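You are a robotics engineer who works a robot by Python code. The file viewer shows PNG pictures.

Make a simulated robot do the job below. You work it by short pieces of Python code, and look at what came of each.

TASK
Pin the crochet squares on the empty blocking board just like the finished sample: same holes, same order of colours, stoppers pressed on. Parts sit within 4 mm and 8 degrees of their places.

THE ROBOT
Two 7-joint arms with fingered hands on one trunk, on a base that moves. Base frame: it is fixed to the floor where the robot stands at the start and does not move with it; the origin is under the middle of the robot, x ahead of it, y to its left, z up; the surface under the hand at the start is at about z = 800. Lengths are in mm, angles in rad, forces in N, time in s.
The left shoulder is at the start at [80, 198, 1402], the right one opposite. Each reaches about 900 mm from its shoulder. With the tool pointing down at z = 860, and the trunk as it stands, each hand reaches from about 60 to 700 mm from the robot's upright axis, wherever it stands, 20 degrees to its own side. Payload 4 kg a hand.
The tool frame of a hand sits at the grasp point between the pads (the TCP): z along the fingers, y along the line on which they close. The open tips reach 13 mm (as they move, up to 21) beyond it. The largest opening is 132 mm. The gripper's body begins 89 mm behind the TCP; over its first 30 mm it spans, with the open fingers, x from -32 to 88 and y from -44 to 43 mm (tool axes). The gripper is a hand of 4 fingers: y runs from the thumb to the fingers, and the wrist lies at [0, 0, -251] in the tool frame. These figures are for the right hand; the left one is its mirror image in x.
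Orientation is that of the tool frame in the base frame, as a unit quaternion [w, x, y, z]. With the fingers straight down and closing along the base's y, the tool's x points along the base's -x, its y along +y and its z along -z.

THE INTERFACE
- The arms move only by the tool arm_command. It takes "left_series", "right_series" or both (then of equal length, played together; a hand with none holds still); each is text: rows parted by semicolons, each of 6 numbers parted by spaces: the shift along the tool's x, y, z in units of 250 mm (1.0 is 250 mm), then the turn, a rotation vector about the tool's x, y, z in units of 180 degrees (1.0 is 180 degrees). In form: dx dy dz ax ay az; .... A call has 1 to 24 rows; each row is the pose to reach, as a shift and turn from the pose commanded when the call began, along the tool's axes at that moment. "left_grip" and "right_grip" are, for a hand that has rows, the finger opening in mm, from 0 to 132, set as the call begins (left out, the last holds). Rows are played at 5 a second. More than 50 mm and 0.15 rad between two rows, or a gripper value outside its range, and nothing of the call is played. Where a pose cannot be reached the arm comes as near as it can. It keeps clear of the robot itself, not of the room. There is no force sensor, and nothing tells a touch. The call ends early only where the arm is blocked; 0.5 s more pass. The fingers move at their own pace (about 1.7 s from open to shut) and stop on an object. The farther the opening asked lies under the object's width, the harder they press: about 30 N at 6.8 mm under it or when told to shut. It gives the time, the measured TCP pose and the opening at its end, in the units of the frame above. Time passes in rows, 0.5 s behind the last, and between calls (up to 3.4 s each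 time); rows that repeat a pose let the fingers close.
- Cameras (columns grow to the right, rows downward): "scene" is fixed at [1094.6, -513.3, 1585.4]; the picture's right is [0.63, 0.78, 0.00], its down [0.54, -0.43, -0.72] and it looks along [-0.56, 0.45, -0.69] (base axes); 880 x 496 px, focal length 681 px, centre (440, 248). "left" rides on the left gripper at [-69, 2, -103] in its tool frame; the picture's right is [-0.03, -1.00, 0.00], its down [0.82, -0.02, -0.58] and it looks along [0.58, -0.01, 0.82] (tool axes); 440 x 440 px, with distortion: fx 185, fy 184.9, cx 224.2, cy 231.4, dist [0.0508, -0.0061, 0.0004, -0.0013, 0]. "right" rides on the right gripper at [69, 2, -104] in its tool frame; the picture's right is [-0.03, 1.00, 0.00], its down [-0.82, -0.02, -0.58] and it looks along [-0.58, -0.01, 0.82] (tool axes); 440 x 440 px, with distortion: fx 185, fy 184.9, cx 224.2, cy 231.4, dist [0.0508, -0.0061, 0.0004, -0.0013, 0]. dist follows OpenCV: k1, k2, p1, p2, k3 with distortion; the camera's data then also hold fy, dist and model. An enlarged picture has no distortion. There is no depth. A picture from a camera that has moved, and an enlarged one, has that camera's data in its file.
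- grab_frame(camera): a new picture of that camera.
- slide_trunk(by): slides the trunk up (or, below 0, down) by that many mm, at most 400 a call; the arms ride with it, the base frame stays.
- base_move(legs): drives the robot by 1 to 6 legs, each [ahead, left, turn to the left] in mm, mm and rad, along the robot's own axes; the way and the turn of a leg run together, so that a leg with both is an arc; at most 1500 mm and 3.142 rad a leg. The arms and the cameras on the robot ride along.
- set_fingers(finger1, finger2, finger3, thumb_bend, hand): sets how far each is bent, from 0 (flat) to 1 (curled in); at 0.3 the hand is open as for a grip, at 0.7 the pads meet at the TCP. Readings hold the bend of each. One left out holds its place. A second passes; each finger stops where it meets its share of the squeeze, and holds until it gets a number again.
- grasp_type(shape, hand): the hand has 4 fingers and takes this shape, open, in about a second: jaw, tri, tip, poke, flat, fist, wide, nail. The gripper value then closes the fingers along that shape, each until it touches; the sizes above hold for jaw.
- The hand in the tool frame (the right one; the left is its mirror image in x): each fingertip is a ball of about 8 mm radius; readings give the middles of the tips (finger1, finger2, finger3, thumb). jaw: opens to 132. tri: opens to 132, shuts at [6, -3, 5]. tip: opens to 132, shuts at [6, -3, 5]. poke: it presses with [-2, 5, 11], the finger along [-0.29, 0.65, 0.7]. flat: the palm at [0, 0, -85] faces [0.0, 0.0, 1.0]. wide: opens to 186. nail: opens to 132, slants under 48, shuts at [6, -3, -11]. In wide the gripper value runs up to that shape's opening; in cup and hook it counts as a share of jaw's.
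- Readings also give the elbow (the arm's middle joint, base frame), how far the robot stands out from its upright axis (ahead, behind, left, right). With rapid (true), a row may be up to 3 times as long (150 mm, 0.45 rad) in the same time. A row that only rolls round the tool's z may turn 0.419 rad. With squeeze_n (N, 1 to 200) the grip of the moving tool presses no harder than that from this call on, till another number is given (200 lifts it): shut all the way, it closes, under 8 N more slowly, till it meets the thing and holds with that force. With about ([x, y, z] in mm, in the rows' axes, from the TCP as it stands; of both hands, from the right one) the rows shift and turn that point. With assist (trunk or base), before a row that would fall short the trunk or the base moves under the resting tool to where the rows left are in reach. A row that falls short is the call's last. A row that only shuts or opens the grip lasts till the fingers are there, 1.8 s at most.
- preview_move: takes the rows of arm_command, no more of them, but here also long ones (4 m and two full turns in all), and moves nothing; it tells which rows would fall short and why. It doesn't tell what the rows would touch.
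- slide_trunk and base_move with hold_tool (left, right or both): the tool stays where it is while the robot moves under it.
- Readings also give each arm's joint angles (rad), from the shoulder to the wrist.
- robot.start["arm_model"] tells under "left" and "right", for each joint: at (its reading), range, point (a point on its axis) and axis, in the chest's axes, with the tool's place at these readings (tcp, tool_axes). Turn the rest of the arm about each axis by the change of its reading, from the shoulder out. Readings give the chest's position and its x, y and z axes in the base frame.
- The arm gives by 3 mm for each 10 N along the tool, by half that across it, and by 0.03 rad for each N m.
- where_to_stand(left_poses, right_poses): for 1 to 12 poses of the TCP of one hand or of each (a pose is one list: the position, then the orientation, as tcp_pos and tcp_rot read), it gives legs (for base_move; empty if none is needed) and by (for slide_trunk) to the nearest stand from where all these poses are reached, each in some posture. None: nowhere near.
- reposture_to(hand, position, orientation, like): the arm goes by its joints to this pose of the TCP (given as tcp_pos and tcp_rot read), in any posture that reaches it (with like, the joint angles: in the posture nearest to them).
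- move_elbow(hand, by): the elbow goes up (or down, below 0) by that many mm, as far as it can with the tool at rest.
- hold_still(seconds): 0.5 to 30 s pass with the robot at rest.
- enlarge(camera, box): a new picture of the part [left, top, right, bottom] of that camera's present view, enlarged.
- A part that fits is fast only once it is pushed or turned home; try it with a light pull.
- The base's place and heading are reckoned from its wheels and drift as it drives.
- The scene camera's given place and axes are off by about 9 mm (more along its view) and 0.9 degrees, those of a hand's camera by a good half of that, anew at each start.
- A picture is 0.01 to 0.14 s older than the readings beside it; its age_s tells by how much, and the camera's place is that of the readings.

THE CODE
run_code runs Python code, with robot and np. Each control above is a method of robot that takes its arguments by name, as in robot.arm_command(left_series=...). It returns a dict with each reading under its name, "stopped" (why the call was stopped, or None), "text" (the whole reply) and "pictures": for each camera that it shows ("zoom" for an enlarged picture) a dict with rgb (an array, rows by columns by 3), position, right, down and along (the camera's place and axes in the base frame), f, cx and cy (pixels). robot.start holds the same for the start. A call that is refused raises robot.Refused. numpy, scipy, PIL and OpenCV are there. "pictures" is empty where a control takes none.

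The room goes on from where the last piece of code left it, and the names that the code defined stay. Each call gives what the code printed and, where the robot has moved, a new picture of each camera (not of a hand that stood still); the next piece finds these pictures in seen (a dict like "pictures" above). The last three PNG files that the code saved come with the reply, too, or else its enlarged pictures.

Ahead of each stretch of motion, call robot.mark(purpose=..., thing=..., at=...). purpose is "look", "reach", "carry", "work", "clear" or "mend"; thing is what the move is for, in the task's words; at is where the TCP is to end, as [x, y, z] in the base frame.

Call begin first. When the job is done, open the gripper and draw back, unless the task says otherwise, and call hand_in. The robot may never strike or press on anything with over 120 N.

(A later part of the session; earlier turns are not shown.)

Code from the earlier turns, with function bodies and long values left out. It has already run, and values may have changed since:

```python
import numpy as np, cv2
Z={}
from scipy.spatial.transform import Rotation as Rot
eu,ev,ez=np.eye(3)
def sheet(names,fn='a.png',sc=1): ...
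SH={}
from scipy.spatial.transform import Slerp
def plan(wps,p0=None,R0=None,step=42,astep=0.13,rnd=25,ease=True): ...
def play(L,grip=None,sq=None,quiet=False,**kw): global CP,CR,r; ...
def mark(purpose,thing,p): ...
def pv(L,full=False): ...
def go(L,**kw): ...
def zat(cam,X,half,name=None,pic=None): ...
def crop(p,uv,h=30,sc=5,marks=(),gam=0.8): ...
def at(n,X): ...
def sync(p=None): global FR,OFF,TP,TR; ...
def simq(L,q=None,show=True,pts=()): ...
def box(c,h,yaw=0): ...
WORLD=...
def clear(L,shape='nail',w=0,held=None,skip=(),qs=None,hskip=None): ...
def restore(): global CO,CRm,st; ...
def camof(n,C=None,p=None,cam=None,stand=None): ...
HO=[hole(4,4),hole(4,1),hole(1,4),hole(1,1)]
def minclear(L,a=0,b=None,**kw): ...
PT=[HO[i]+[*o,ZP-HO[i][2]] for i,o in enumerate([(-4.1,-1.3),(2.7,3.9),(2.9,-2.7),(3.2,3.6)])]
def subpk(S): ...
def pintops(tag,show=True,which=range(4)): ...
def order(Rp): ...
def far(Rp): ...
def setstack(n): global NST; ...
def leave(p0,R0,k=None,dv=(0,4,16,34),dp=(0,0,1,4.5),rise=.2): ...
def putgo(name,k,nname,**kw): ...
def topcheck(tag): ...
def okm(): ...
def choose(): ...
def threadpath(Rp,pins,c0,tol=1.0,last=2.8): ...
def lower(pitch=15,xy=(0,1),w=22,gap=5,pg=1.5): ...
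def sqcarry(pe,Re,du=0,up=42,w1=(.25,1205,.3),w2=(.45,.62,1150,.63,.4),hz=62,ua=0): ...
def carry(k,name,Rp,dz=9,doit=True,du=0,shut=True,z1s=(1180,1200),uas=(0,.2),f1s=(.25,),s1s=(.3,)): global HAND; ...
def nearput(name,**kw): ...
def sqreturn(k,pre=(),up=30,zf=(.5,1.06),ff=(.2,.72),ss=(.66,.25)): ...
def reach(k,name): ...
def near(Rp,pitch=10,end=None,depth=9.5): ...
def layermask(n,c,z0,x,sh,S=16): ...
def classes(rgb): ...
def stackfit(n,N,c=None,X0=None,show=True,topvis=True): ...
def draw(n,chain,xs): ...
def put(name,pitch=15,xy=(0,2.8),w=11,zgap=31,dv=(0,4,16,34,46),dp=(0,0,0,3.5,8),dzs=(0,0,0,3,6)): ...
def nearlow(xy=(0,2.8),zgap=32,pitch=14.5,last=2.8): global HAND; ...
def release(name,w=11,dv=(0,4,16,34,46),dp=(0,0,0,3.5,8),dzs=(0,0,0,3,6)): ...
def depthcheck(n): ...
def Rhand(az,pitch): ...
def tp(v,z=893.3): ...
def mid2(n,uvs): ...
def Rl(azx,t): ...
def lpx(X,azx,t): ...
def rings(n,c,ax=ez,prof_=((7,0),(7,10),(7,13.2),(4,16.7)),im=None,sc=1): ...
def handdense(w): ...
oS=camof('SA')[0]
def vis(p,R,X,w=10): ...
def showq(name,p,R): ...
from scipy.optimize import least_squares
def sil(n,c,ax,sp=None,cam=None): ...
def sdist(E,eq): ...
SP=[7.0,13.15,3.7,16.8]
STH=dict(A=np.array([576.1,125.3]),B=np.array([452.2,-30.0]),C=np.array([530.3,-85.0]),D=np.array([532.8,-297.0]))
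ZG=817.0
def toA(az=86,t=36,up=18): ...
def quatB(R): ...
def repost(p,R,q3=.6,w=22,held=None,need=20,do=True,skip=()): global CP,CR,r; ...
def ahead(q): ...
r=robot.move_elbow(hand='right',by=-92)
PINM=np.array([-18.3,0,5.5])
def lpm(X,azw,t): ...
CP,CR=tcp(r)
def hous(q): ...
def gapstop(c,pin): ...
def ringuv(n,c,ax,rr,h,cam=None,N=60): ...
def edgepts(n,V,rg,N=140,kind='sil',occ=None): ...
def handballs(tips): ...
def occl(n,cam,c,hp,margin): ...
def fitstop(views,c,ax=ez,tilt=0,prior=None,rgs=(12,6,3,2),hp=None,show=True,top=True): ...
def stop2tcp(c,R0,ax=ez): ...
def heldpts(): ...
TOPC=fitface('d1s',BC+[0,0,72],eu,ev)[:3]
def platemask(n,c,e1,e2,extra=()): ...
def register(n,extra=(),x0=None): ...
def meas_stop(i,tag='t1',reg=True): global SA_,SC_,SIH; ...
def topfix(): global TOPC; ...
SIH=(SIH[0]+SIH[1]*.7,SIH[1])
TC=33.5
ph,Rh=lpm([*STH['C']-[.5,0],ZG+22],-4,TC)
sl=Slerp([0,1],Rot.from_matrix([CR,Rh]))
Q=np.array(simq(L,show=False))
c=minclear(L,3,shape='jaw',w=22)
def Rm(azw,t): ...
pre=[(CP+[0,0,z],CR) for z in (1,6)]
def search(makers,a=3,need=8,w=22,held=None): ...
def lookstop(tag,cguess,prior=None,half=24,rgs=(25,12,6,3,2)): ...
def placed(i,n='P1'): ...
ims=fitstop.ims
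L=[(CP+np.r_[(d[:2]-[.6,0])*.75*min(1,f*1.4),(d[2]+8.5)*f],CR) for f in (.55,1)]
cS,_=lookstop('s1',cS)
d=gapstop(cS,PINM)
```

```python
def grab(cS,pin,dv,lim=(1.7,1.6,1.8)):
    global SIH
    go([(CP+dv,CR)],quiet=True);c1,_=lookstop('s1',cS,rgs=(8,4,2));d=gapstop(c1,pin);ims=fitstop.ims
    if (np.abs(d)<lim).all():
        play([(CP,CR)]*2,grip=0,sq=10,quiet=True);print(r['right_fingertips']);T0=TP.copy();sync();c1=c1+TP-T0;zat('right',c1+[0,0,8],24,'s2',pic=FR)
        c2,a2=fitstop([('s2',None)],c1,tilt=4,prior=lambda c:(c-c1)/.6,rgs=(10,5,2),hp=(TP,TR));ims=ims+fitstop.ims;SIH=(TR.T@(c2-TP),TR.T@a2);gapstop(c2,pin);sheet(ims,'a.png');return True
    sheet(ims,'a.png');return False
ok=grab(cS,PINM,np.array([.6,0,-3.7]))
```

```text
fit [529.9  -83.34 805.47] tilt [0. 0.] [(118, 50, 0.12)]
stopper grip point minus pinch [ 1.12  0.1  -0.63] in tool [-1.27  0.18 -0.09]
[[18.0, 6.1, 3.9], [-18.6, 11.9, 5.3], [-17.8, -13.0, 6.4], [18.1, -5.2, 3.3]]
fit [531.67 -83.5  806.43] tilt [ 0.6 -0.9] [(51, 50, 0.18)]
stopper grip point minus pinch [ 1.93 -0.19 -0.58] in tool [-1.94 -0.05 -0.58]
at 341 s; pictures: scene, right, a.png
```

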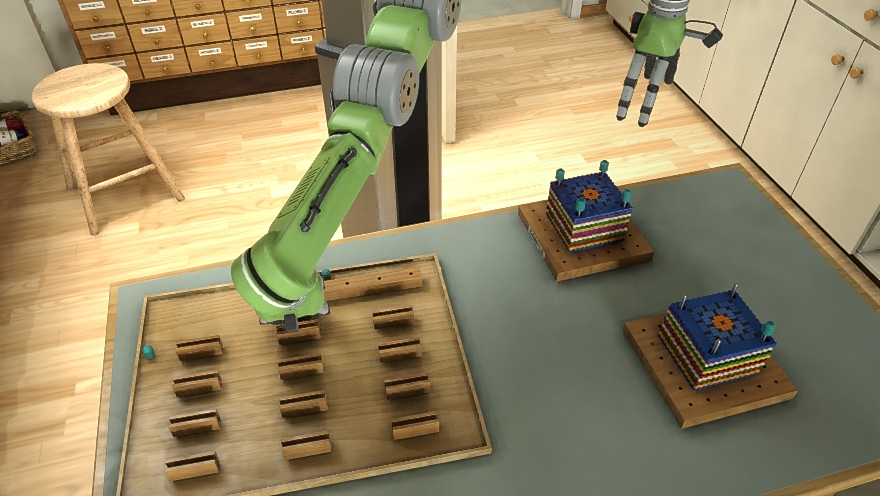

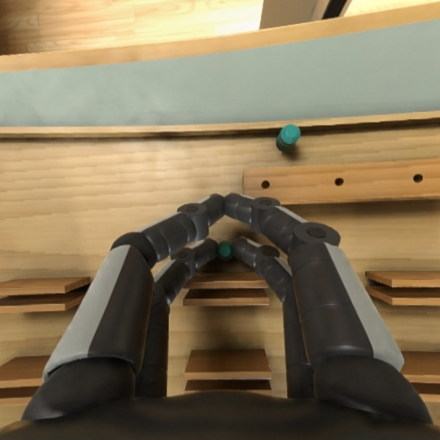

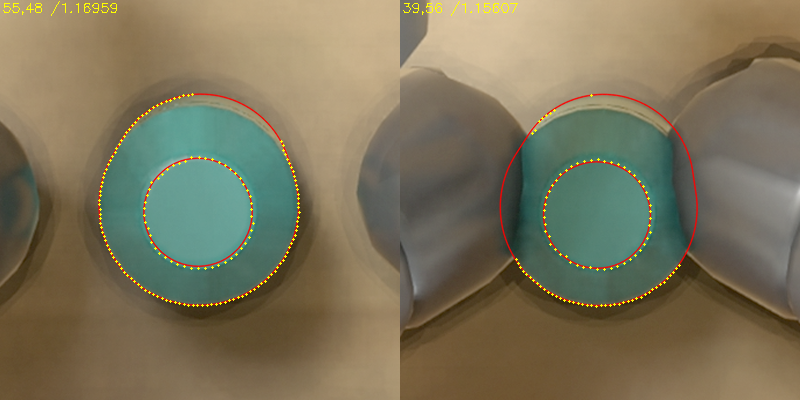

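```python
sync();c1=TP+TR@SIH[0];zat('right',c1+[0,0,8],24,'s3',pic=FR)
c2,a2=fitstop([('s3',None)],c1,TR@SIH[1],tilt=3,prior=lambda c:(c-c1)/.6,rgs=(10,5,2),hp=(TP,TR));gapstop(c2,PINM);ims=fitstop.ims
cB,_=lookstop('sb',[*STH['B'],805.7]);sheet(ims+fitstop.ims,'a.png')
```

```text
fit [532.37 -83.57 806.31] tilt [ 0.6 -0.6] [(52, 50, 0.17)]
stopper grip point minus pinch [ 2.42 -0.3  -0.61] in tool [-2.37 -0.13 -0.82]
fit [452.39 -29.13 808.29] tilt [-0.  0.] [(122, 50, 0.26)]
at 345 s; pictures: a.png
```

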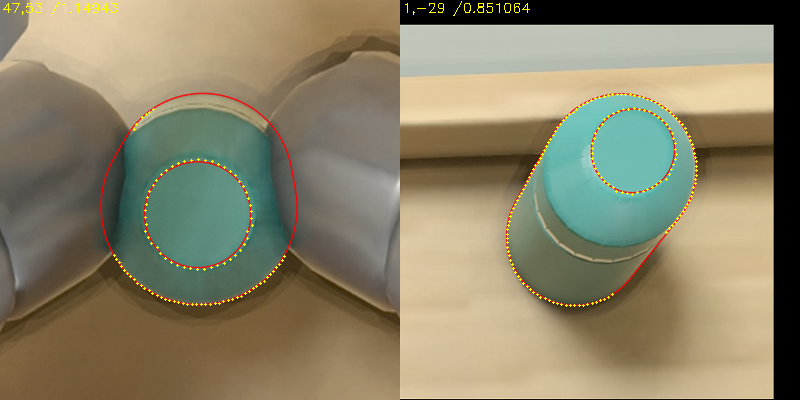

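```python
mark('mend','stopper',CP+[2.4,0,0])
go([(CP,CR),(CP+[2.3,-.2,0],CR)],grip=19,quiet=True)
cS,_=lookstop('s1',c2,rgs=(14,8,4,2));d=gapstop(cS,PINM);sheet(fitstop.ims,'a.png')
```

```text
fit [533.38 -83.89 805.5 ] tilt [0. 0.] [(114, 50, 0.15)]
stopper grip point minus pinch [ 0.99 -0.02 -0.41] in tool [-1.05  0.06 -0.21]
at 347 s; pictures: scene, right, a.png
```

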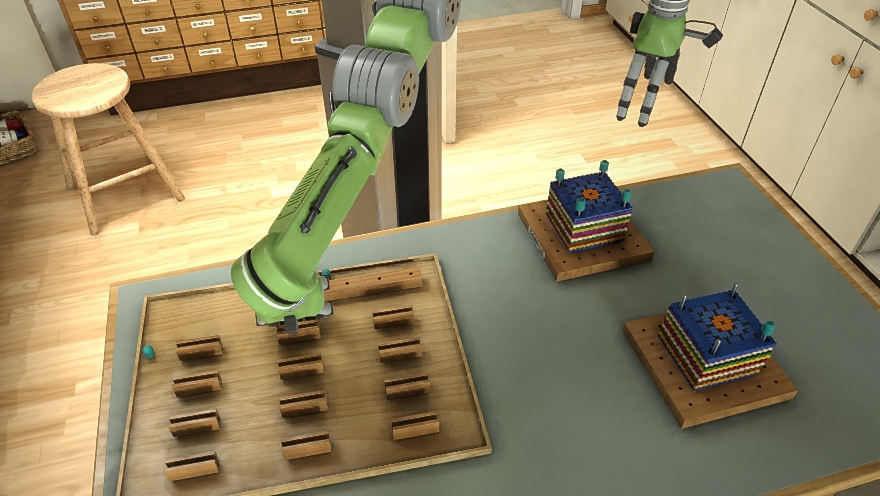

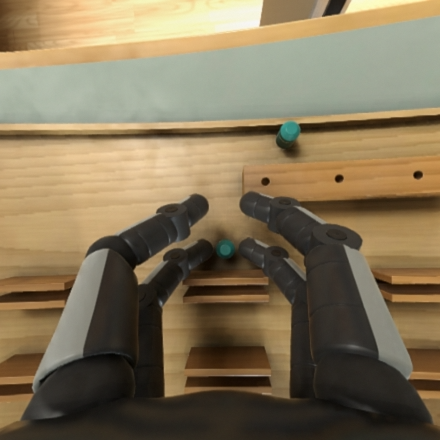

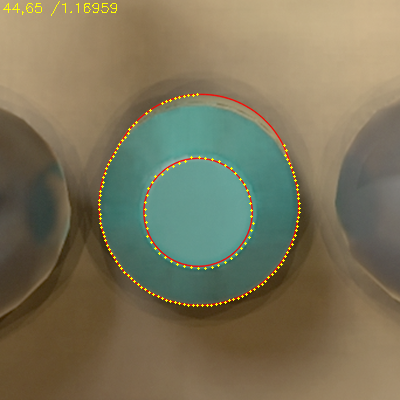

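```python
def grab(cS,pin,dv,lim=(1.7,1.6,1.8),sq=7,cross=.75):
    global SIH
    go([(CP+dv,CR)],quiet=True);c1,_=lookstop('s1',cS,rgs=(8,4,2));d=gapstop(c1,pin);ims=fitstop.ims
    xh=CR[:,0]*[1,1,0];xh/=np.linalg.norm(xh);print('across',(d@xh).round(2))
    if (np.abs(d)<lim).all() and abs(d@xh)<cross:
        play([(CP,CR)]*2,grip=0,sq=sq,quiet=True);print(r['right_fingertips']);T0=TP.copy();sync();c1=c1+TP-T0;zat('right',c1+[0,0,8],24,'s2',pic=FR)
        c2,a2=fitstop([('s2',None)],c1,tilt=4,prior=lambda c:(c-c1)/.6,rgs=(10,5,2),hp=(TP,TR));ims=ims+fitstop.ims;SIH=(TR.T@(c2-TP),TR.T@a2);d=gapstop(c2,pin);sheet(ims,'g.png');print('across',(d@xh).round(2));return abs(d@xh)<1.1
    sheet(ims,'g.png');return False
def carrystop(i,azw,t,az0,gap=14):
    pe,Re=stop2tcp(PT[i]+[0,0,gap],Rm(azw,t));pre=[(CP+[-.5,0,7],CR)]
    return search([((z2,t2,t1,u2),pre+plan([(CP+[0,4,30],Rm(az0-2,t1),18),(np.array([u2,130,z2]),Rm((az0+azw)/2,t2),110),(pe+[-18,-45,26],Rm(azw+5,t-3),30),(pe,Re)],p0=pre[0][0],step=47)) for z2 in (895,920) for t2 in (14,20) for t1 in (t-5,t-1) for u2 in (640,670)],a=2,need=8,w=9,held=heldpts())
if grab(cS,PINM,np.array([.9,0,-.2])):
    WORLD.pop('stC',None);L=carrystop(2,-72,TC,-4)
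    mark('carry','stopper',L[-1][0]);go(L,quiet=True);restore();d=meas_stop(2)
```

```text
fit [532.53 -82.97 804.92] tilt [0. 0.] [(120, 50, 0.15)]
stopper grip point minus pinch [-0.46  0.21 -0.1 ] in tool [0.34 0.18 0.34]
across 0.47
[[18.0, 5.1, 4.5], [-17.4, 12.0, 5.3], [-18.1, -13.5, 4.5], [17.8, -5.5, 4.2]]
fit [532.7  -82.89 804.68] tilt [-2.9  0.1] [(80, 44, 0.22)]
stopper grip point minus pinch [ 0.24  0.1  -0.25] in tool [-0.33  0.12  0.08]
across -0.23
(920, 20, 32.5, 670) 17 (15, 'slotw2', 9, 'slotw2') 2.62 every row is in reach
register [-0.93 -0.38 -0.94  0.09] score 0.96 share 0.72
fit [718.38 502.23 931.67] tilt [0.2 0.1] [(80, 43, 0.28)]
fit [719.03 502.41 933.56] tilt [-2.2  0.1] [(78, 43, 0.58), (47, 23, 0.15)]
stopper minus pin [-1.28 -0.69 16.  ] OFF [-2.8 -1.5 -0.9] in hand [-23.62   0.74  13.65]
at 353 s; pictures: scene, right, g.png, a.png
```

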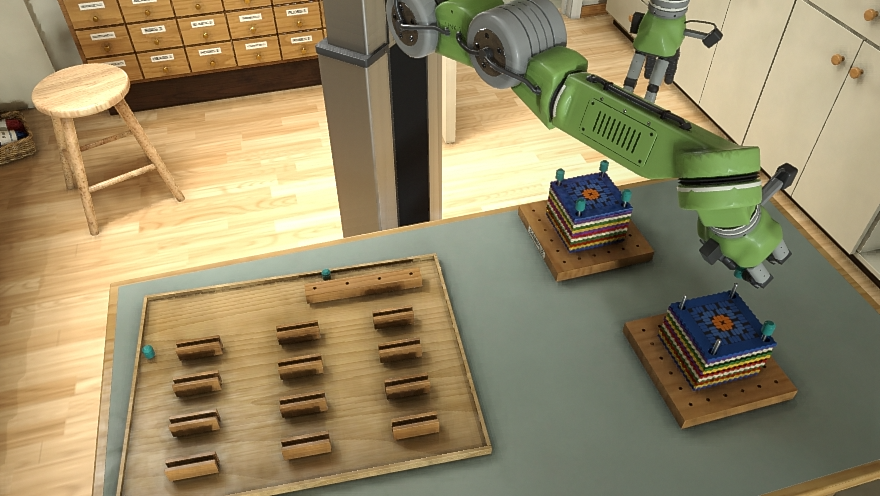

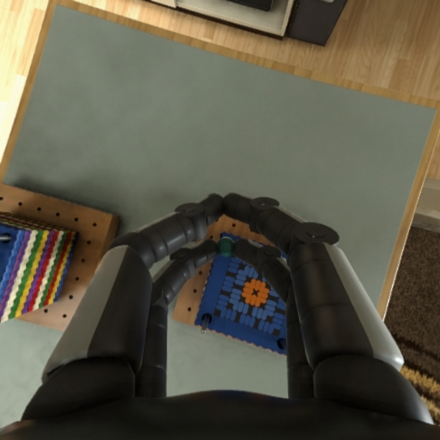

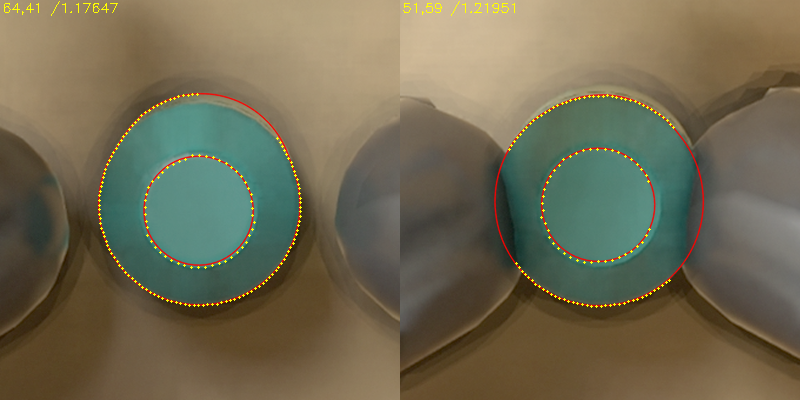

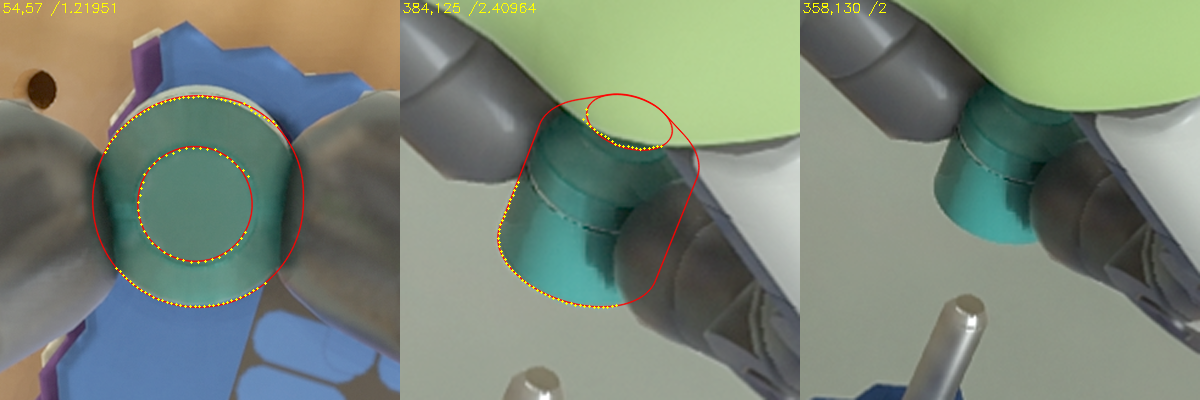

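```python
def fit2(views,c,ax,hp,tilt=3,pr=2.,rgs=(5,2.5,2)):
    """hand view: shoulder ring, top circle and outline apart; scene view: the free part of the outline"""
    ax0=np.array(ax,float);e1=np.cross(ax0,[.3,1,.1]);e1/=np.linalg.norm(e1);e2=np.cross(ax0,e1);s0=c+ax0*SP[1];x=np.r_[s0,0,0].astype(float)
    def par(x):
        a=ax0+e1*x[3]/57.3+e2*x[4]/57.3;a/=np.linalg.norm(a);return x[:3]-a*SP[1],a
    def shp(n,cam,k,x):
        c,a=par(x);return sil(n,c,a,None,cam) if k=='sil' else ringuv(n,c,a,*((SP[0],SP[1]) if k=='sh' else (SP[2],SP[3])),cam,120)
    for it,rg in enumerate((rgs[0]*2,)+rgs):
        F=[]
        for n,cam in views:
            hand=SH[n][0]=='right';oc=occl(n,cam,x[:3],hp,.6 if hand else 1.2)
            for k in (('sh','top','sil') if hand else ('sil',)):
                if hand and k=='sil' and it<2: continue
                V=shp(n,cam,k,x)[0];g=rg if hand else max(2,rg*.8);E=edgepts(n,V,g,140 if k!='top' else 50,'sil' if not hand else 'top',oc)
                if hand and k=='sil': E=E[sdist(E,shp(n,cam,'sh',x)[1])>3.5]
                if not hand:
                    im=Z[n]['rgb'].astype(int);body=cv2.dilate(((im[...,0]>im[...,2]+25)&(im[...,1]>im[...,0]+12)&(im[...,1]>100)).astype(np.uint8),np.ones((13,13)));E=E[body[E[:,1].astype(int),E[:,0].astype(int)]==0]
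                if len(E): F.append((n,cam,k,E,g))
        def res(x):
            o=[]
            for n,cam,k,E,g in F:
                d=sdist(E,shp(n,cam,k,x)[1]);d=d-(d.mean() if k=='top' and len(E)>35 else 0);o.append(np.sign(d)*np.sqrt(np.log1p((d/max(.5,g/4))**2))*(.6 if k=='top' else 1))
            return np.r_[np.concatenate(o),x[3:5]*(3/tilt if it>=2 else 10),(x[:3]-s0)*3/pr]
        x=least_squares(res,x,method='lm').x
    ims=[]
    for n,cam in views:
        V=shp(n,cam,'sil',x)[0];m=V.mean(0);h=int(np.ptp(V,axis=0).max()*.8);sc=400/(2*h);im=crop(Z[n],m,h,sc,gam=.6);x0=np.round(m)-h
        for n_,cam_,k,E,g in F:
            if n_==n:
                cv2.polylines(im,[np.round((shp(n,cam,k,x)[0]-x0)*sc*16-8).astype(np.int32)],True,(255,0,0),1,cv2.LINE_AA,4)
                for q in E: cv2.circle(im,tuple(np.round((q-x0)*sc).astype(int).tolist()),1,(255,255,0) if k=='sil' else (0,0,255),-1)
        ims.append(im)
    fit2.ims=ims;c,a=par(x);print('fit',c.round(2),'tilt',np.degrees(a[:2]).round(1),[(k,len(E),round(float(np.median(np.abs(sdist(E,shp(n,cam,k,x)[1])))),2)) for n,cam,k,E,g in F]);return c,a
def meas_stop(i,tag='t1',reg=True):
    global SC_,SA_,SIH
    sync();c0=TP+TR@SIH[0];zat('scene',c0+[0,0,-5],41,tag+'s');zat('right',c0+[0,0,4],24,tag+'r',pic=FR);zat('right',TOPC[0]+(c0-TOPC[0])*[.3,.3,0],56,tag+'p',pic=FR)
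    f_,Q_=register(tag+'p',[(c0+[0,0,8],11)]+[(x+[0,0,-4],9) for x in PT]) if reg else ((lambda X:X),np.eye(3))
    o,R=camof(tag+'r');camr=(f_(o),Q_@R);hp=(f_(TP),Q_@TR);meas_stop.cam=camr
    c1,a1=fit2([(tag+'r',camr)],f_(c0),Q_@TR@SIH[1],hp,pr=1.5)
    SC_,SA_=fit2([(tag+'r',camr),(tag+'s',None)],c1,a1,hp,pr=3);sheet(fit2.ims+[cv2.resize(crop(Z[tag+'s'],at(tag+'s',SC_),100,2,gam=.7),(400,400))],'a.png')
    SIH=(hp[1].T@(SC_-hp[0]),hp[1].T@SA_);d=SC_-PT[i];print('stopper minus pin',d.round(2),'OFF',OFF.round(1),'in hand',SIH[0].round(2),'grip point',(SIH[0]+11.5*SIH[1]).round(2));return d
a_=Rm(-4,TC).T@ez;s_=SIH[0]+SIH[1]*SP[1];SIH=(s_-a_*SP[1],a_);d=meas_stop(2)
```

```text
register [-0.93 -0.38 -0.95  0.09] score 0.96 share 0.71
fit [718.22 503.06 932.89] tilt [ 1.  -3.1] [('sh', 78, 0.2), ('top', 42, 0.45), ('sil', 34, 0.07)]
fit [718.25 503.09 933.31] tilt [ 0.9 -3.1] [('sh', 79, 0.26), ('top', 42, 0.47), ('sil', 35, 0.16), ('sil', 48, 0.26)]
stopper minus pin [-2.07 -0.01 15.76] OFF [-2.9 -1.5 -0.6] in hand [-23.32   0.27  14.56] grip point [-17.03   0.22   4.93]
at 353 s; pictures: a.png
```

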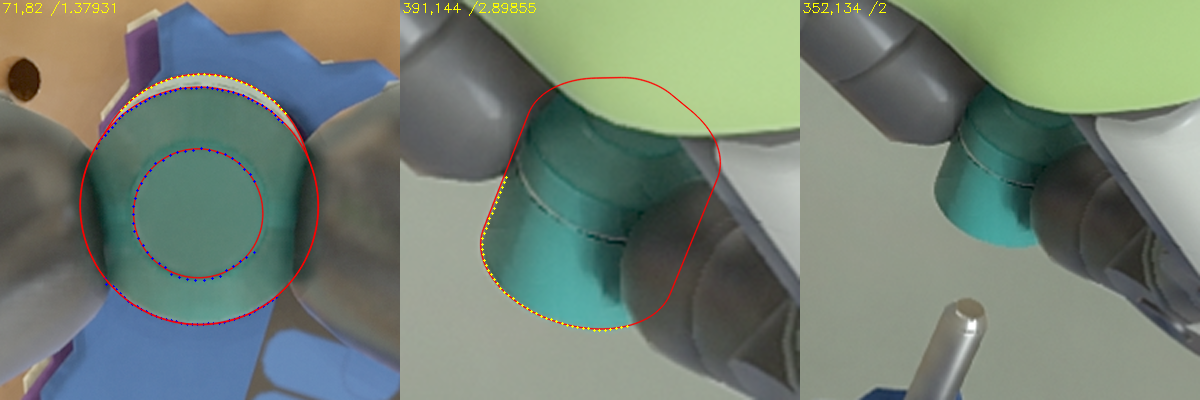

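```python
def approach(d,gap=2.5,k=.8,fs=(.5,.88,1),level=True):
    w=np.cross(SA_,ez)*level;L=[]
    for f in fs:
        g=min(1,f*1.5);R=Rot.from_rotvec(w*g).as_matrix()@CR;L.append((CP-np.r_[d[:2]*k*g,(d[2]-gap)*f]+(CR-R)@SIH[0],R))
    go(L,quiet=True)
approach(d,k=.75);d=meas_stop(2)
```

```text
register [-0.21 -1.11 -2.08  0.18] score 0.95 share 0.71
fit [719.54 504.12 919.31] tilt [-0.   0.4] [('sh', 78, 0.23), ('top', 42, 0.54), ('sil', 35, 0.02)]
fit [719.53 504.15 919.83] tilt [0.  0.5] [('sh', 78, 0.28), ('top', 42, 0.56), ('sil', 35, 0.07), ('sil', 77, 0.03)]
stopper minus pin [-0.78  1.05  2.28] OFF [-2.5 -1.  -2.2] in hand [-23.24   0.24  14.5 ] grip point [-16.96   0.22   4.87]
at 354 s; pictures: scene, right, a.png
```

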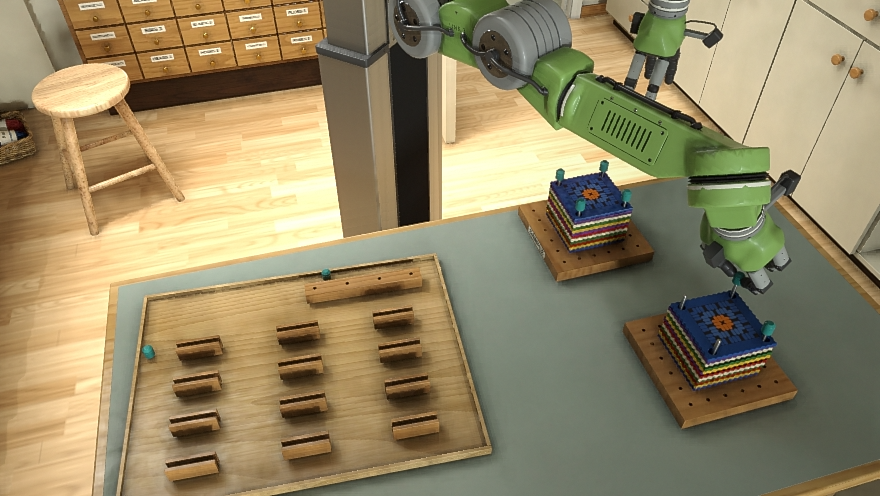

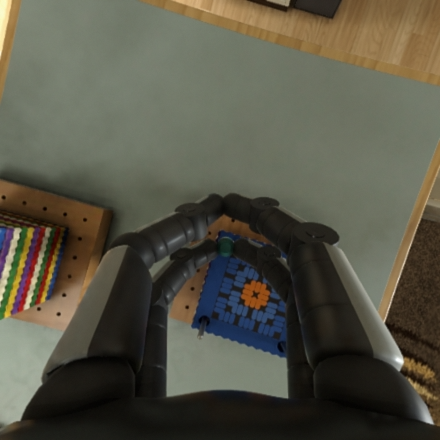

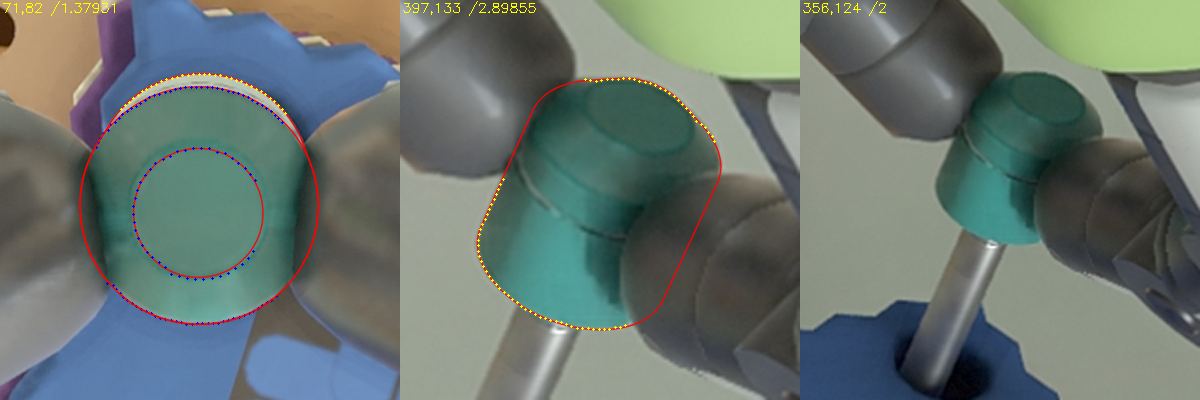

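```python
def pintrue(i): return PT[i]+(oS-PT[i])/(oS[2]-PT[i][2])*.6
def insert(i,k=.85):
    d=SC_-pintrue(i);print('to the pin',d.round(2));c=-d[:2]*k
    L=[(CP+np.r_[c,z],CR) for z in (-max(0,d[2]-1.3),-d[2]-1.2,-d[2]-4.5)];mark('work','stopper',L[-1][0]-[0,0,5]);go(L,quiet=True);return meas_stop(i)
S0_=SIH[0].copy();d=insert(2);print('slip',SIH[0]-S0_)
```

```text
to the pin [-1.22  1.54  1.68]
register [ 1.02 -0.9  -0.89  0.11] score 0.93 share 0.72
fit [720.29 502.83 913.32] tilt [-0.1  0.2] [('sh', 78, 0.22), ('top', 42, 0.52), ('sil', 35, 0.07)]
fit [720.32 502.85 913.31] tilt [-0.2  0.1] [('sh', 78, 0.24), ('top', 42, 0.5), ('sil', 35, 0.03), ('sil', 70, 0.01)]
stopper minus pin [ 0.   -0.25 -4.25] OFF [-1.5 -0.8 -0.8] in hand [-23.51   0.28  14.9 ] grip point [-17.25   0.22   5.26]
slip [-0.27  0.04  0.4 ]
at 355 s; pictures: scene, right, a.png
```

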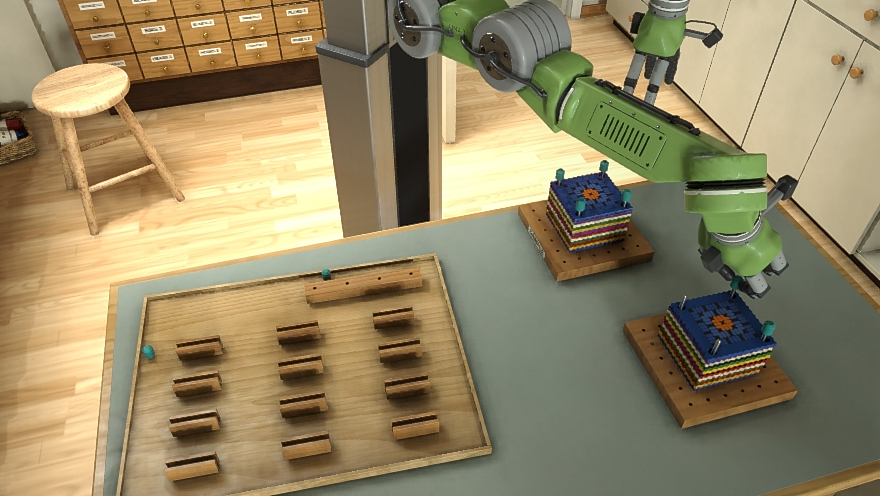

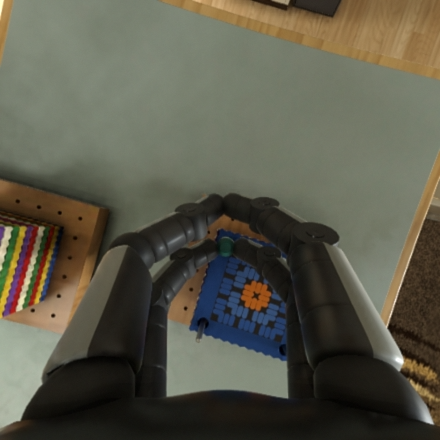

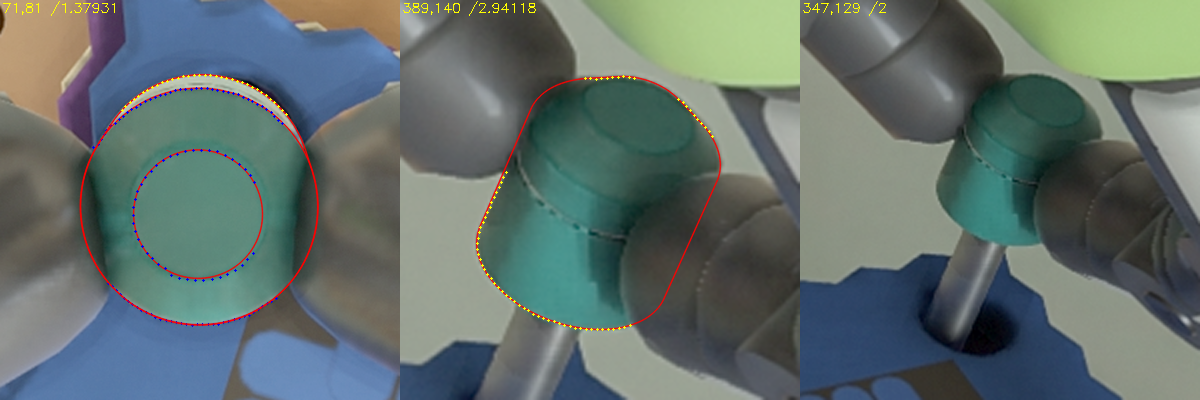

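```python
def press(i,tg=(-.5,.2),over=7.5,comp=.8):
    global SIH
    dl=HO[i][:2]+tg-SC_[:2];dz=908.8-SC_[2];zh=CR[:2,2]/np.linalg.norm(CR[:2,2]);print(dl,dz)
    L=[(CP+np.r_[dl*a*.85+zh*comp*b,z],CR) for a,b,z in ((.6,0,dz*.5),(1,0,dz),(1,.4,dz-over*.45),(1,.8,dz-over*.85),(1,1,dz-over))];go(L,grip=0,sq=40)
    topfix();SIH=(SIH[0]+SIH[1]*2,SIH[1]);d=meas_stop(i);print('off nominal',(SC_-HO[i]).round(2))
press(2)
```

```text
[-0.06  0.36] -4.506280863128836
t 355.8 stop None cmd [718.67 514.81 926.49] err [-1.97 -0.95  2.21] ang [-0.5  -3.75  3.86] w 5.3 q [ 0.36  0.24  1.22  0.11  1.14 -1.82  0.66]
top square [0.7 0.3] yaw -0.6
register [-0.79 -1.42 -1.31  0.16] score 0.92 share 0.68
fit [720.51 503.78 908.3 ] tilt [-0.  -0.1] [('sh', 61, 0.2), ('top', 28, 0.73), ('sil', 33, 0.07)]
fit [720.5  503.76 907.99] tilt [-0.  -0.1] [('sh', 61, 0.24), ('top', 28, 0.71), ('sil', 34, 0.04), ('sil', 40, 0.27)]
stopper minus pin [ 0.19  0.66 -9.56] OFF [-2.8 -1.4  3. ] in hand [-22.26   0.09  12.83] grip point [-16.07   0.07   3.14]
off nominal [-0.25  0.75 85.44]
at 356 s; pictures: scene, right, a.png
```

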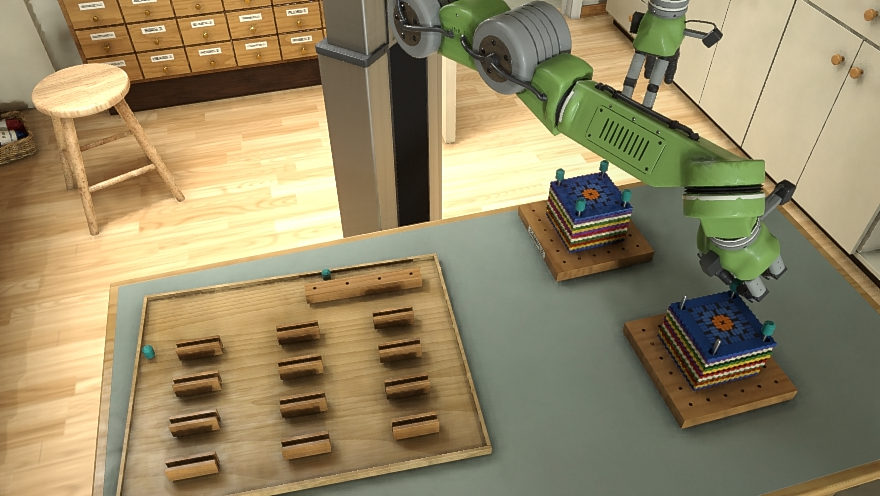

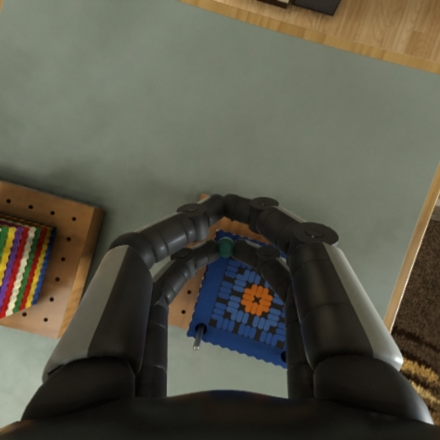

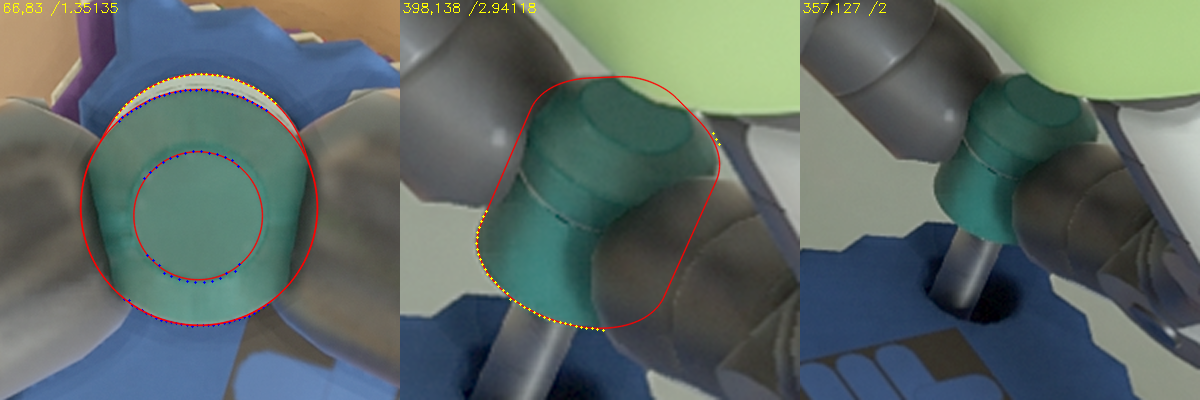

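```python
WORLD['bp2']=box([*HO[2][:2],875],[7,7,50],0)
TB=22;ph,Rh=lpm([452.0,-29.6,ZG+21],-4,TB)
up=CP+[0,0,3.5];pre=[(up+[0,0,z],CR) for z in (1,6)];CP0=CP.copy()
mk=[((z2,t2,u2,z3),pre+plan([(up+[0,-3,44],CR,22),(np.array([700,385,962]),Rm(-62,24),60),(np.array([u2,110,z2]),Rm(-32,t2),110),(ph+[25,22,z3],Rm(-7,TB-2),25),(ph,Rh)],p0=pre[-1][0],step=47)) for z2 in (895,915) for t2 in (16,21) for u2 in (600,640) for z3 in (20,30)]
L=search(mk,need=7)
mark('clear','stopper',CP+[0,0,35]);go([(up,CR)],quiet=True)
mark('reach','stopper',L[-1][0]);go(L,grip=21);restore()
cS,_=lookstop('s1',[452,-29.6,805.7]);d=gapstop(cS,PINM);print(OFF);ims=fitstop.ims
topfix();pintops('P1',which=(1,3),show=False)
for i in (0,2): placed(i);ims=ims+fitstop.ims
sheet(ims,'a.png');sheet(['P1'],'b.png')
```

```text
(895, 21, 640, 20) 19 (11, 'stB') 2.74 every row is in reach
t 361.2 stop None cmd [437.13 -28.56 849.95] err [-1.72 -1.78 -0.45] ang [ 5.34 -2.36 -3.01] w 20.0 q [ 1.5  -0.79  1.42  1.03  0.8  -2.56 -1.24]
fit [451.62 -28.44 806.44] tilt [0. 0.] [(94, 47, 0.2)]
stopper grip point minus pinch [  3.4    2.42 -19.54] in tool [-10.23   2.57  16.97]
[-3.83 -1.27 -0.58]
top square [0.7 0.3] yaw -0.6
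pin tops [([0.2, 2.7], 0.97), ([-0.1, -0.0], 0.95)]
stopper 0 off [-1.1 -2.8] tilt [-0.6 -0.9]
stopper 2 off [ 0.1 -2. ] tilt [ 0.2 -0.8]
at 361 s; pictures: scene, right, a.png, b.png
```

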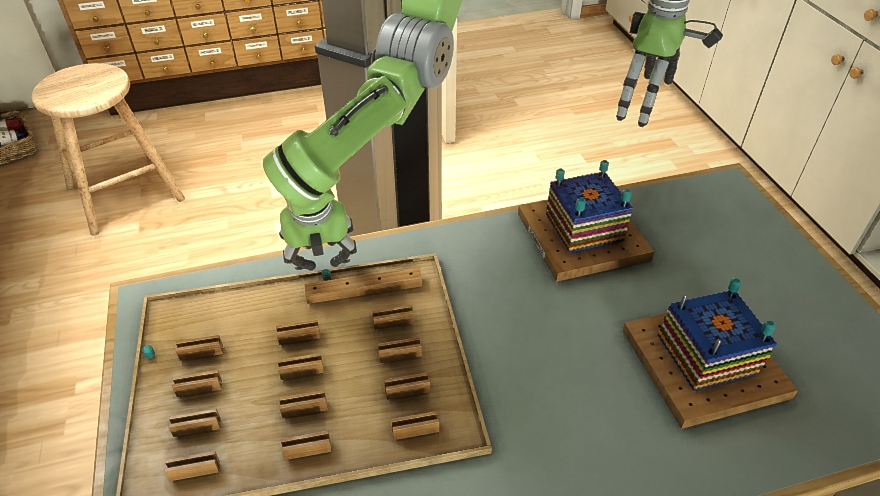

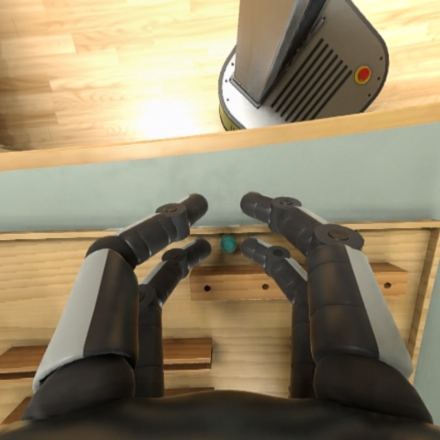

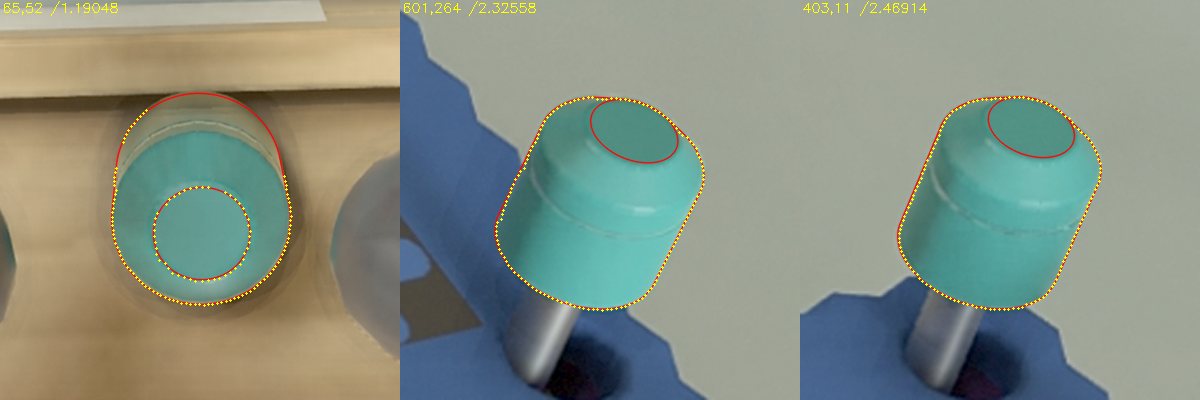

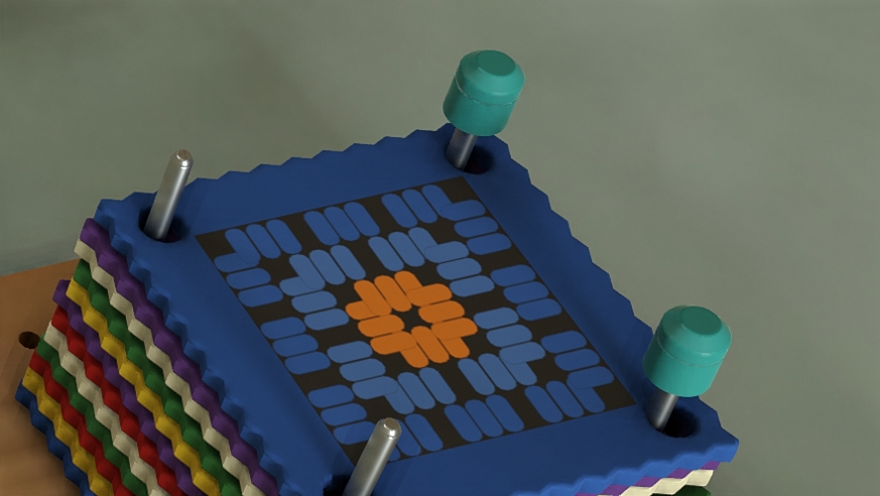

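```python
L=[(CP+np.r_[d[:2]*.8*min(1,f*1.5),(d[2]+6.5)*f],CR) for f in (.55,1)];go(L,quiet=True)
cS,_=lookstop('s1',cS);d=gapstop(cS,PINM);print(OFF);sheet(fitstop.ims,'a.png')
```

```text
fit [453.52 -28.89 806.36] tilt [0. 0.] [(90, 48, 0.16)]
stopper grip point minus pinch [ 0.26  0.31 -5.23] in tool [-2.17  0.32  4.76]
[-1.47 -1.52 -1.9 ]
at 362 s; pictures: scene, right, a.png
```

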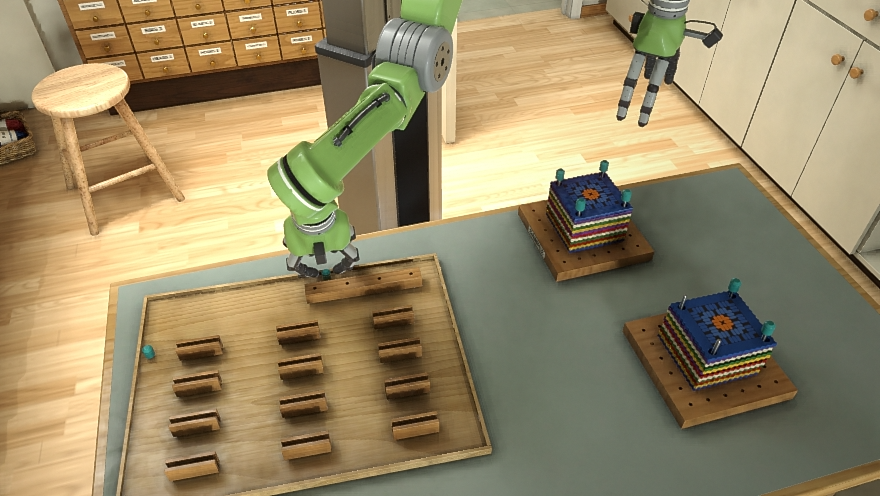

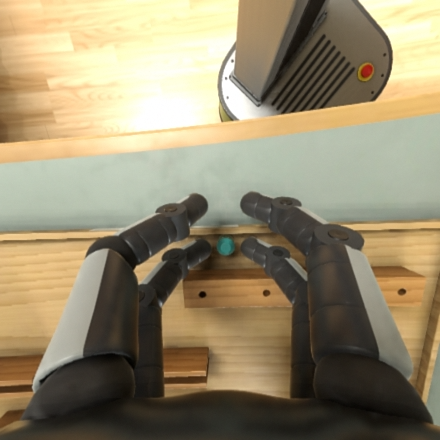

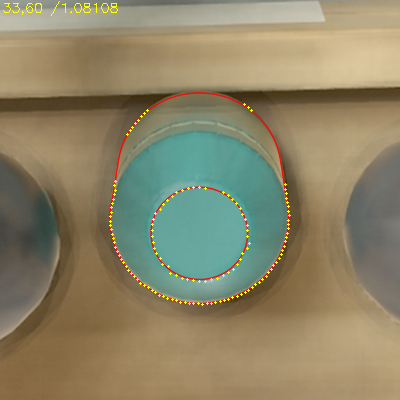

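```python
def grab(cS,pin,dv,lim=(1.7,1.6,1.8),sq=7,cross=(-.4,1.0)):
    global SIH
    if dv is not None: go([(CP+dv,CR)],quiet=True)
    c1,_=lookstop('s1',cS,rgs=(8,4,2));d=gapstop(c1,pin);ims=fitstop.ims
    xh=CR[:,2]*[1,1,0];xh/=np.linalg.norm(xh);print('across',(d@xh).round(2))
    if (np.abs(d)<lim).all() and cross[0]<d@xh<cross[1]:
        play([(CP,CR)]*2,grip=0,sq=sq,quiet=True);print(r['right_fingertips']);T0=TP.copy();sync();c1=c1+TP-T0;zat('right',c1+[0,0,8],24,'s2',pic=FR)
        c2,a2=fit2([('s2',None)],c1,ez,(TP,TR),pr=.8);ims=ims+fit2.ims;SIH=(TR.T@(c2-TP),TR.T@a2);d=gapstop(c2,pin);sheet(ims,'g.png');print('across',(d@xh).round(2));return abs(d@xh)<1.1
    sheet(ims,'g.png');return False
if grab(cS,PINM,np.array([.65,.25,-4.8])):
    WORLD.pop('stB',None)
    pe,Re=stop2tcp(PT[1]+[0,0,14],Rm(-76,TB));pre=[(CP+[.8,0,7],CR)]
    L=search([((z2,t2,u2),pre+plan([(CP+[4,3,36],Rm(-6,TB),18),(np.array([u2,100,z2]),Rm(-38,t2),110),(pe+[-22,-45,24],Rm(-72,TB-1),30),(pe,Re)],p0=pre[0][0],step=47)) for z2 in (895,915) for t2 in (16,21) for u2 in (610,650)],a=2,need=8,w=9,held=heldpts())
    mark('carry','stopper',L[-1][0]);go(L,quiet=True);restore();d=meas_stop(1)
```

```text
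fit [453.09 -29.17 805.36] tilt [ 0. -0.] [(88, 49, 0.22)]
stopper grip point minus pinch [ 0.41  0.06 -2.17] in tool [-1.18  0.08  1.87]
across -0.4
at 362 s; pictures: scene, right, g.png
```

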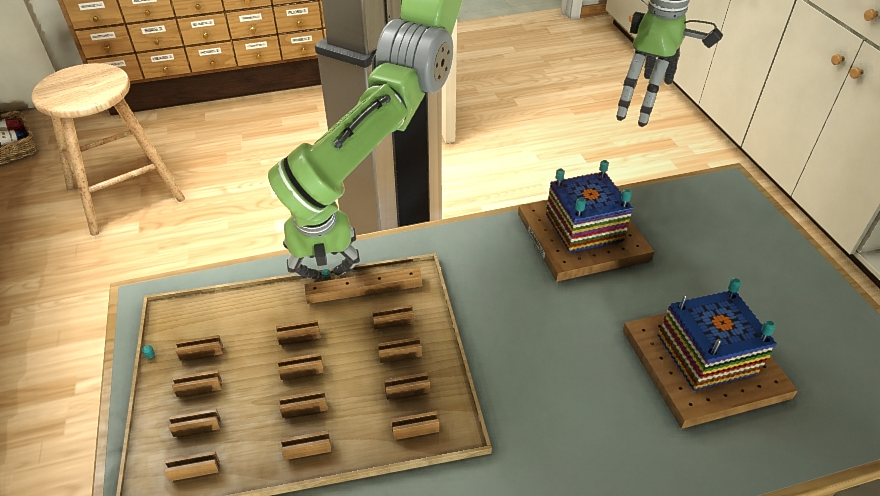

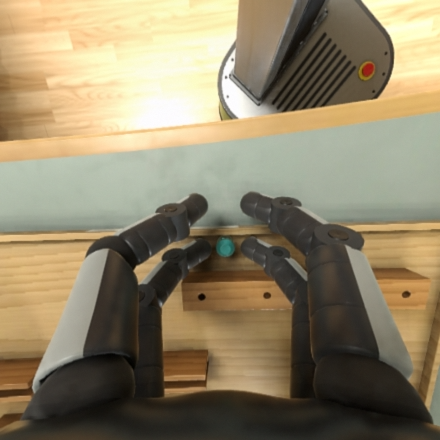

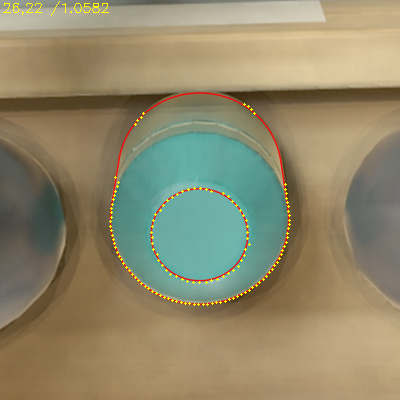

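```python
import inspect
mark('reach','stopper',CP+[.8,0,-1.8])
ok=grab(cS,PINM,np.array([.8,0,-1.8]));print(ok,r['right_opening'] if 'right_opening' in r else [k for k in r])
```

```text
fit [452.78 -28.36 804.75] tilt [0. 0.] [(92, 46, 0.25)]
stopper grip point minus pinch [ 0.66 -0.11 -1.25] in tool [-1.09 -0.07  0.91]
across -0.67
False ['stopped', 'text', 'time', 'left_tcp_pos', 'left_tcp_rot', 'left_gripper_width', 'left_shape', 'left_bend', 'left_fingertips', 'left_joint angles', 'left_elbow', 'right_tcp_pos', 'right_tcp_rot', 'right_gripper_width', 'right_shape', 'right_bend', 'right_fingertips', 'right_joint angles', 'right_elbow', "right joints allow a turn about the tool's z of", 'trunk travel left (down, up)', 'robot x, y, heading', 'stands out', 'chest position', 'chest axes', 'pictures']
at 363 s; pictures: scene, g.png
```

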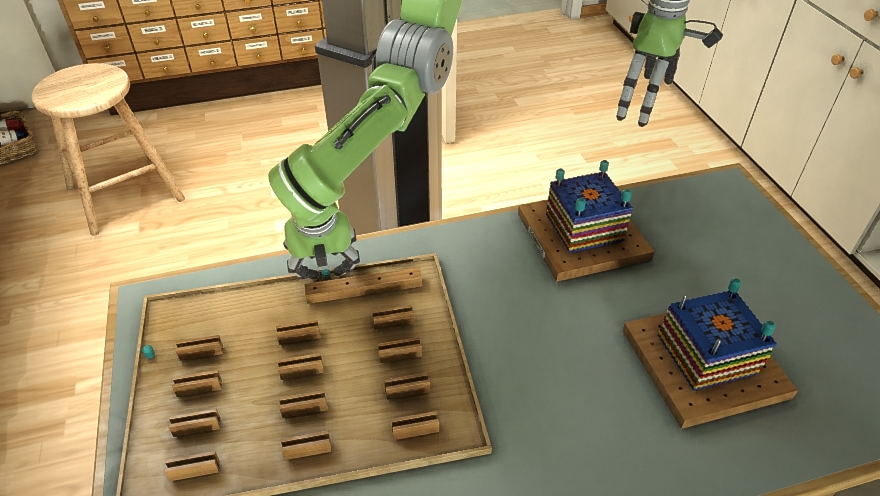

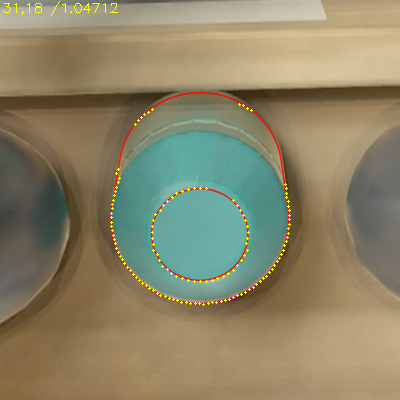

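```python
print(CP,TP,OFF,TP+TR@PINM,CR[:,2],r['right_fingertips'])
for k in range(2):
    c1,_=lookstop('s1',cS,rgs=(8,4,2));d=gapstop(c1,PINM)
    c1,_=lookstop('s1',cS,prior=lambda c:[(c[2]-805.7)*3],rgs=(8,4,2));d=gapstop(c1,PINM)
o,R=camof('s1');print(o,(c1-o)/np.linalg.norm(c1-o))
```

```text
[441.3  -26.37 830.31] [437.21 -27.2  829.43] [-4.08 -0.83 -0.88] [452.11 -28.25 817.51] [-0.37  0.03 -0.93] [[18.0, 17.9, 4.8], [-17.8, 18.7, 6.2], [-17.3, -18.7, 4.5], [18.3, -18.1, 4.1]]
fit [452.47 -28.32 805.53] tilt [0. 0.] [(91, 47, 0.19)]
stopper grip point minus pinch [ 0.36 -0.07 -0.48] in tool [-0.51 -0.04  0.31]
fit [453.37 -28.45 805.71] tilt [-0.  0.] [(56, 30, 0.88)]
stopper grip point minus pinch [ 1.26 -0.2  -0.3 ] in tool [-1.29 -0.11 -0.2 ]
fit [452.63 -28.34 805.12] tilt [0. 0.] [(93, 46, 0.21)]
stopper grip point minus pinch [ 0.52 -0.09 -0.89] in tool [-0.82 -0.06  0.63]
fit [453.38 -28.47 805.7 ] tilt [0. 0.] [(58, 26, 0.88)]
stopper grip point minus pinch [ 1.26 -0.22 -0.31] in tool [-1.3  -0.13 -0.19]
[408.86 -23.57 951.6 ] [ 0.29 -0.03 -0.96]
at 363 s; pictures: 1167_zoom.png, 1169_zoom.png, 1171_zoom.png
```

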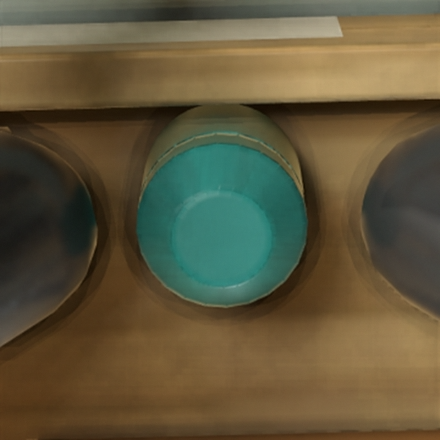

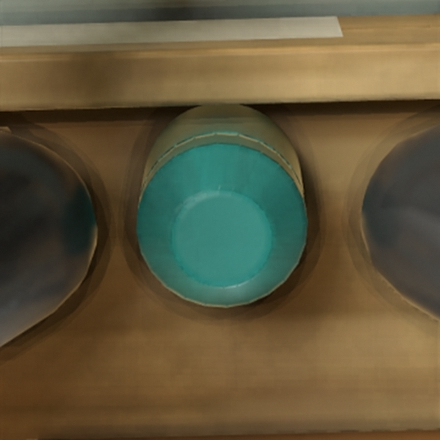

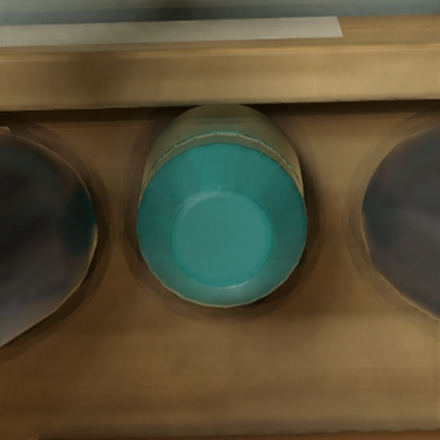

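```python
ok=grab(np.array([452.5,-28.3,805.5]),PINM,np.array([.9,0,0]));print(ok,r['right_gripper_width'])
```

```text
fit [452.09 -28.43 805.6 ] tilt [0. 0.] [(88, 49, 0.24)]
stopper grip point minus pinch [-1.92 -0.59 -0.22] in tool [ 1.66 -0.73  0.9 ]
across 1.88
False 20.0
at 363 s; pictures: scene, g.png
```

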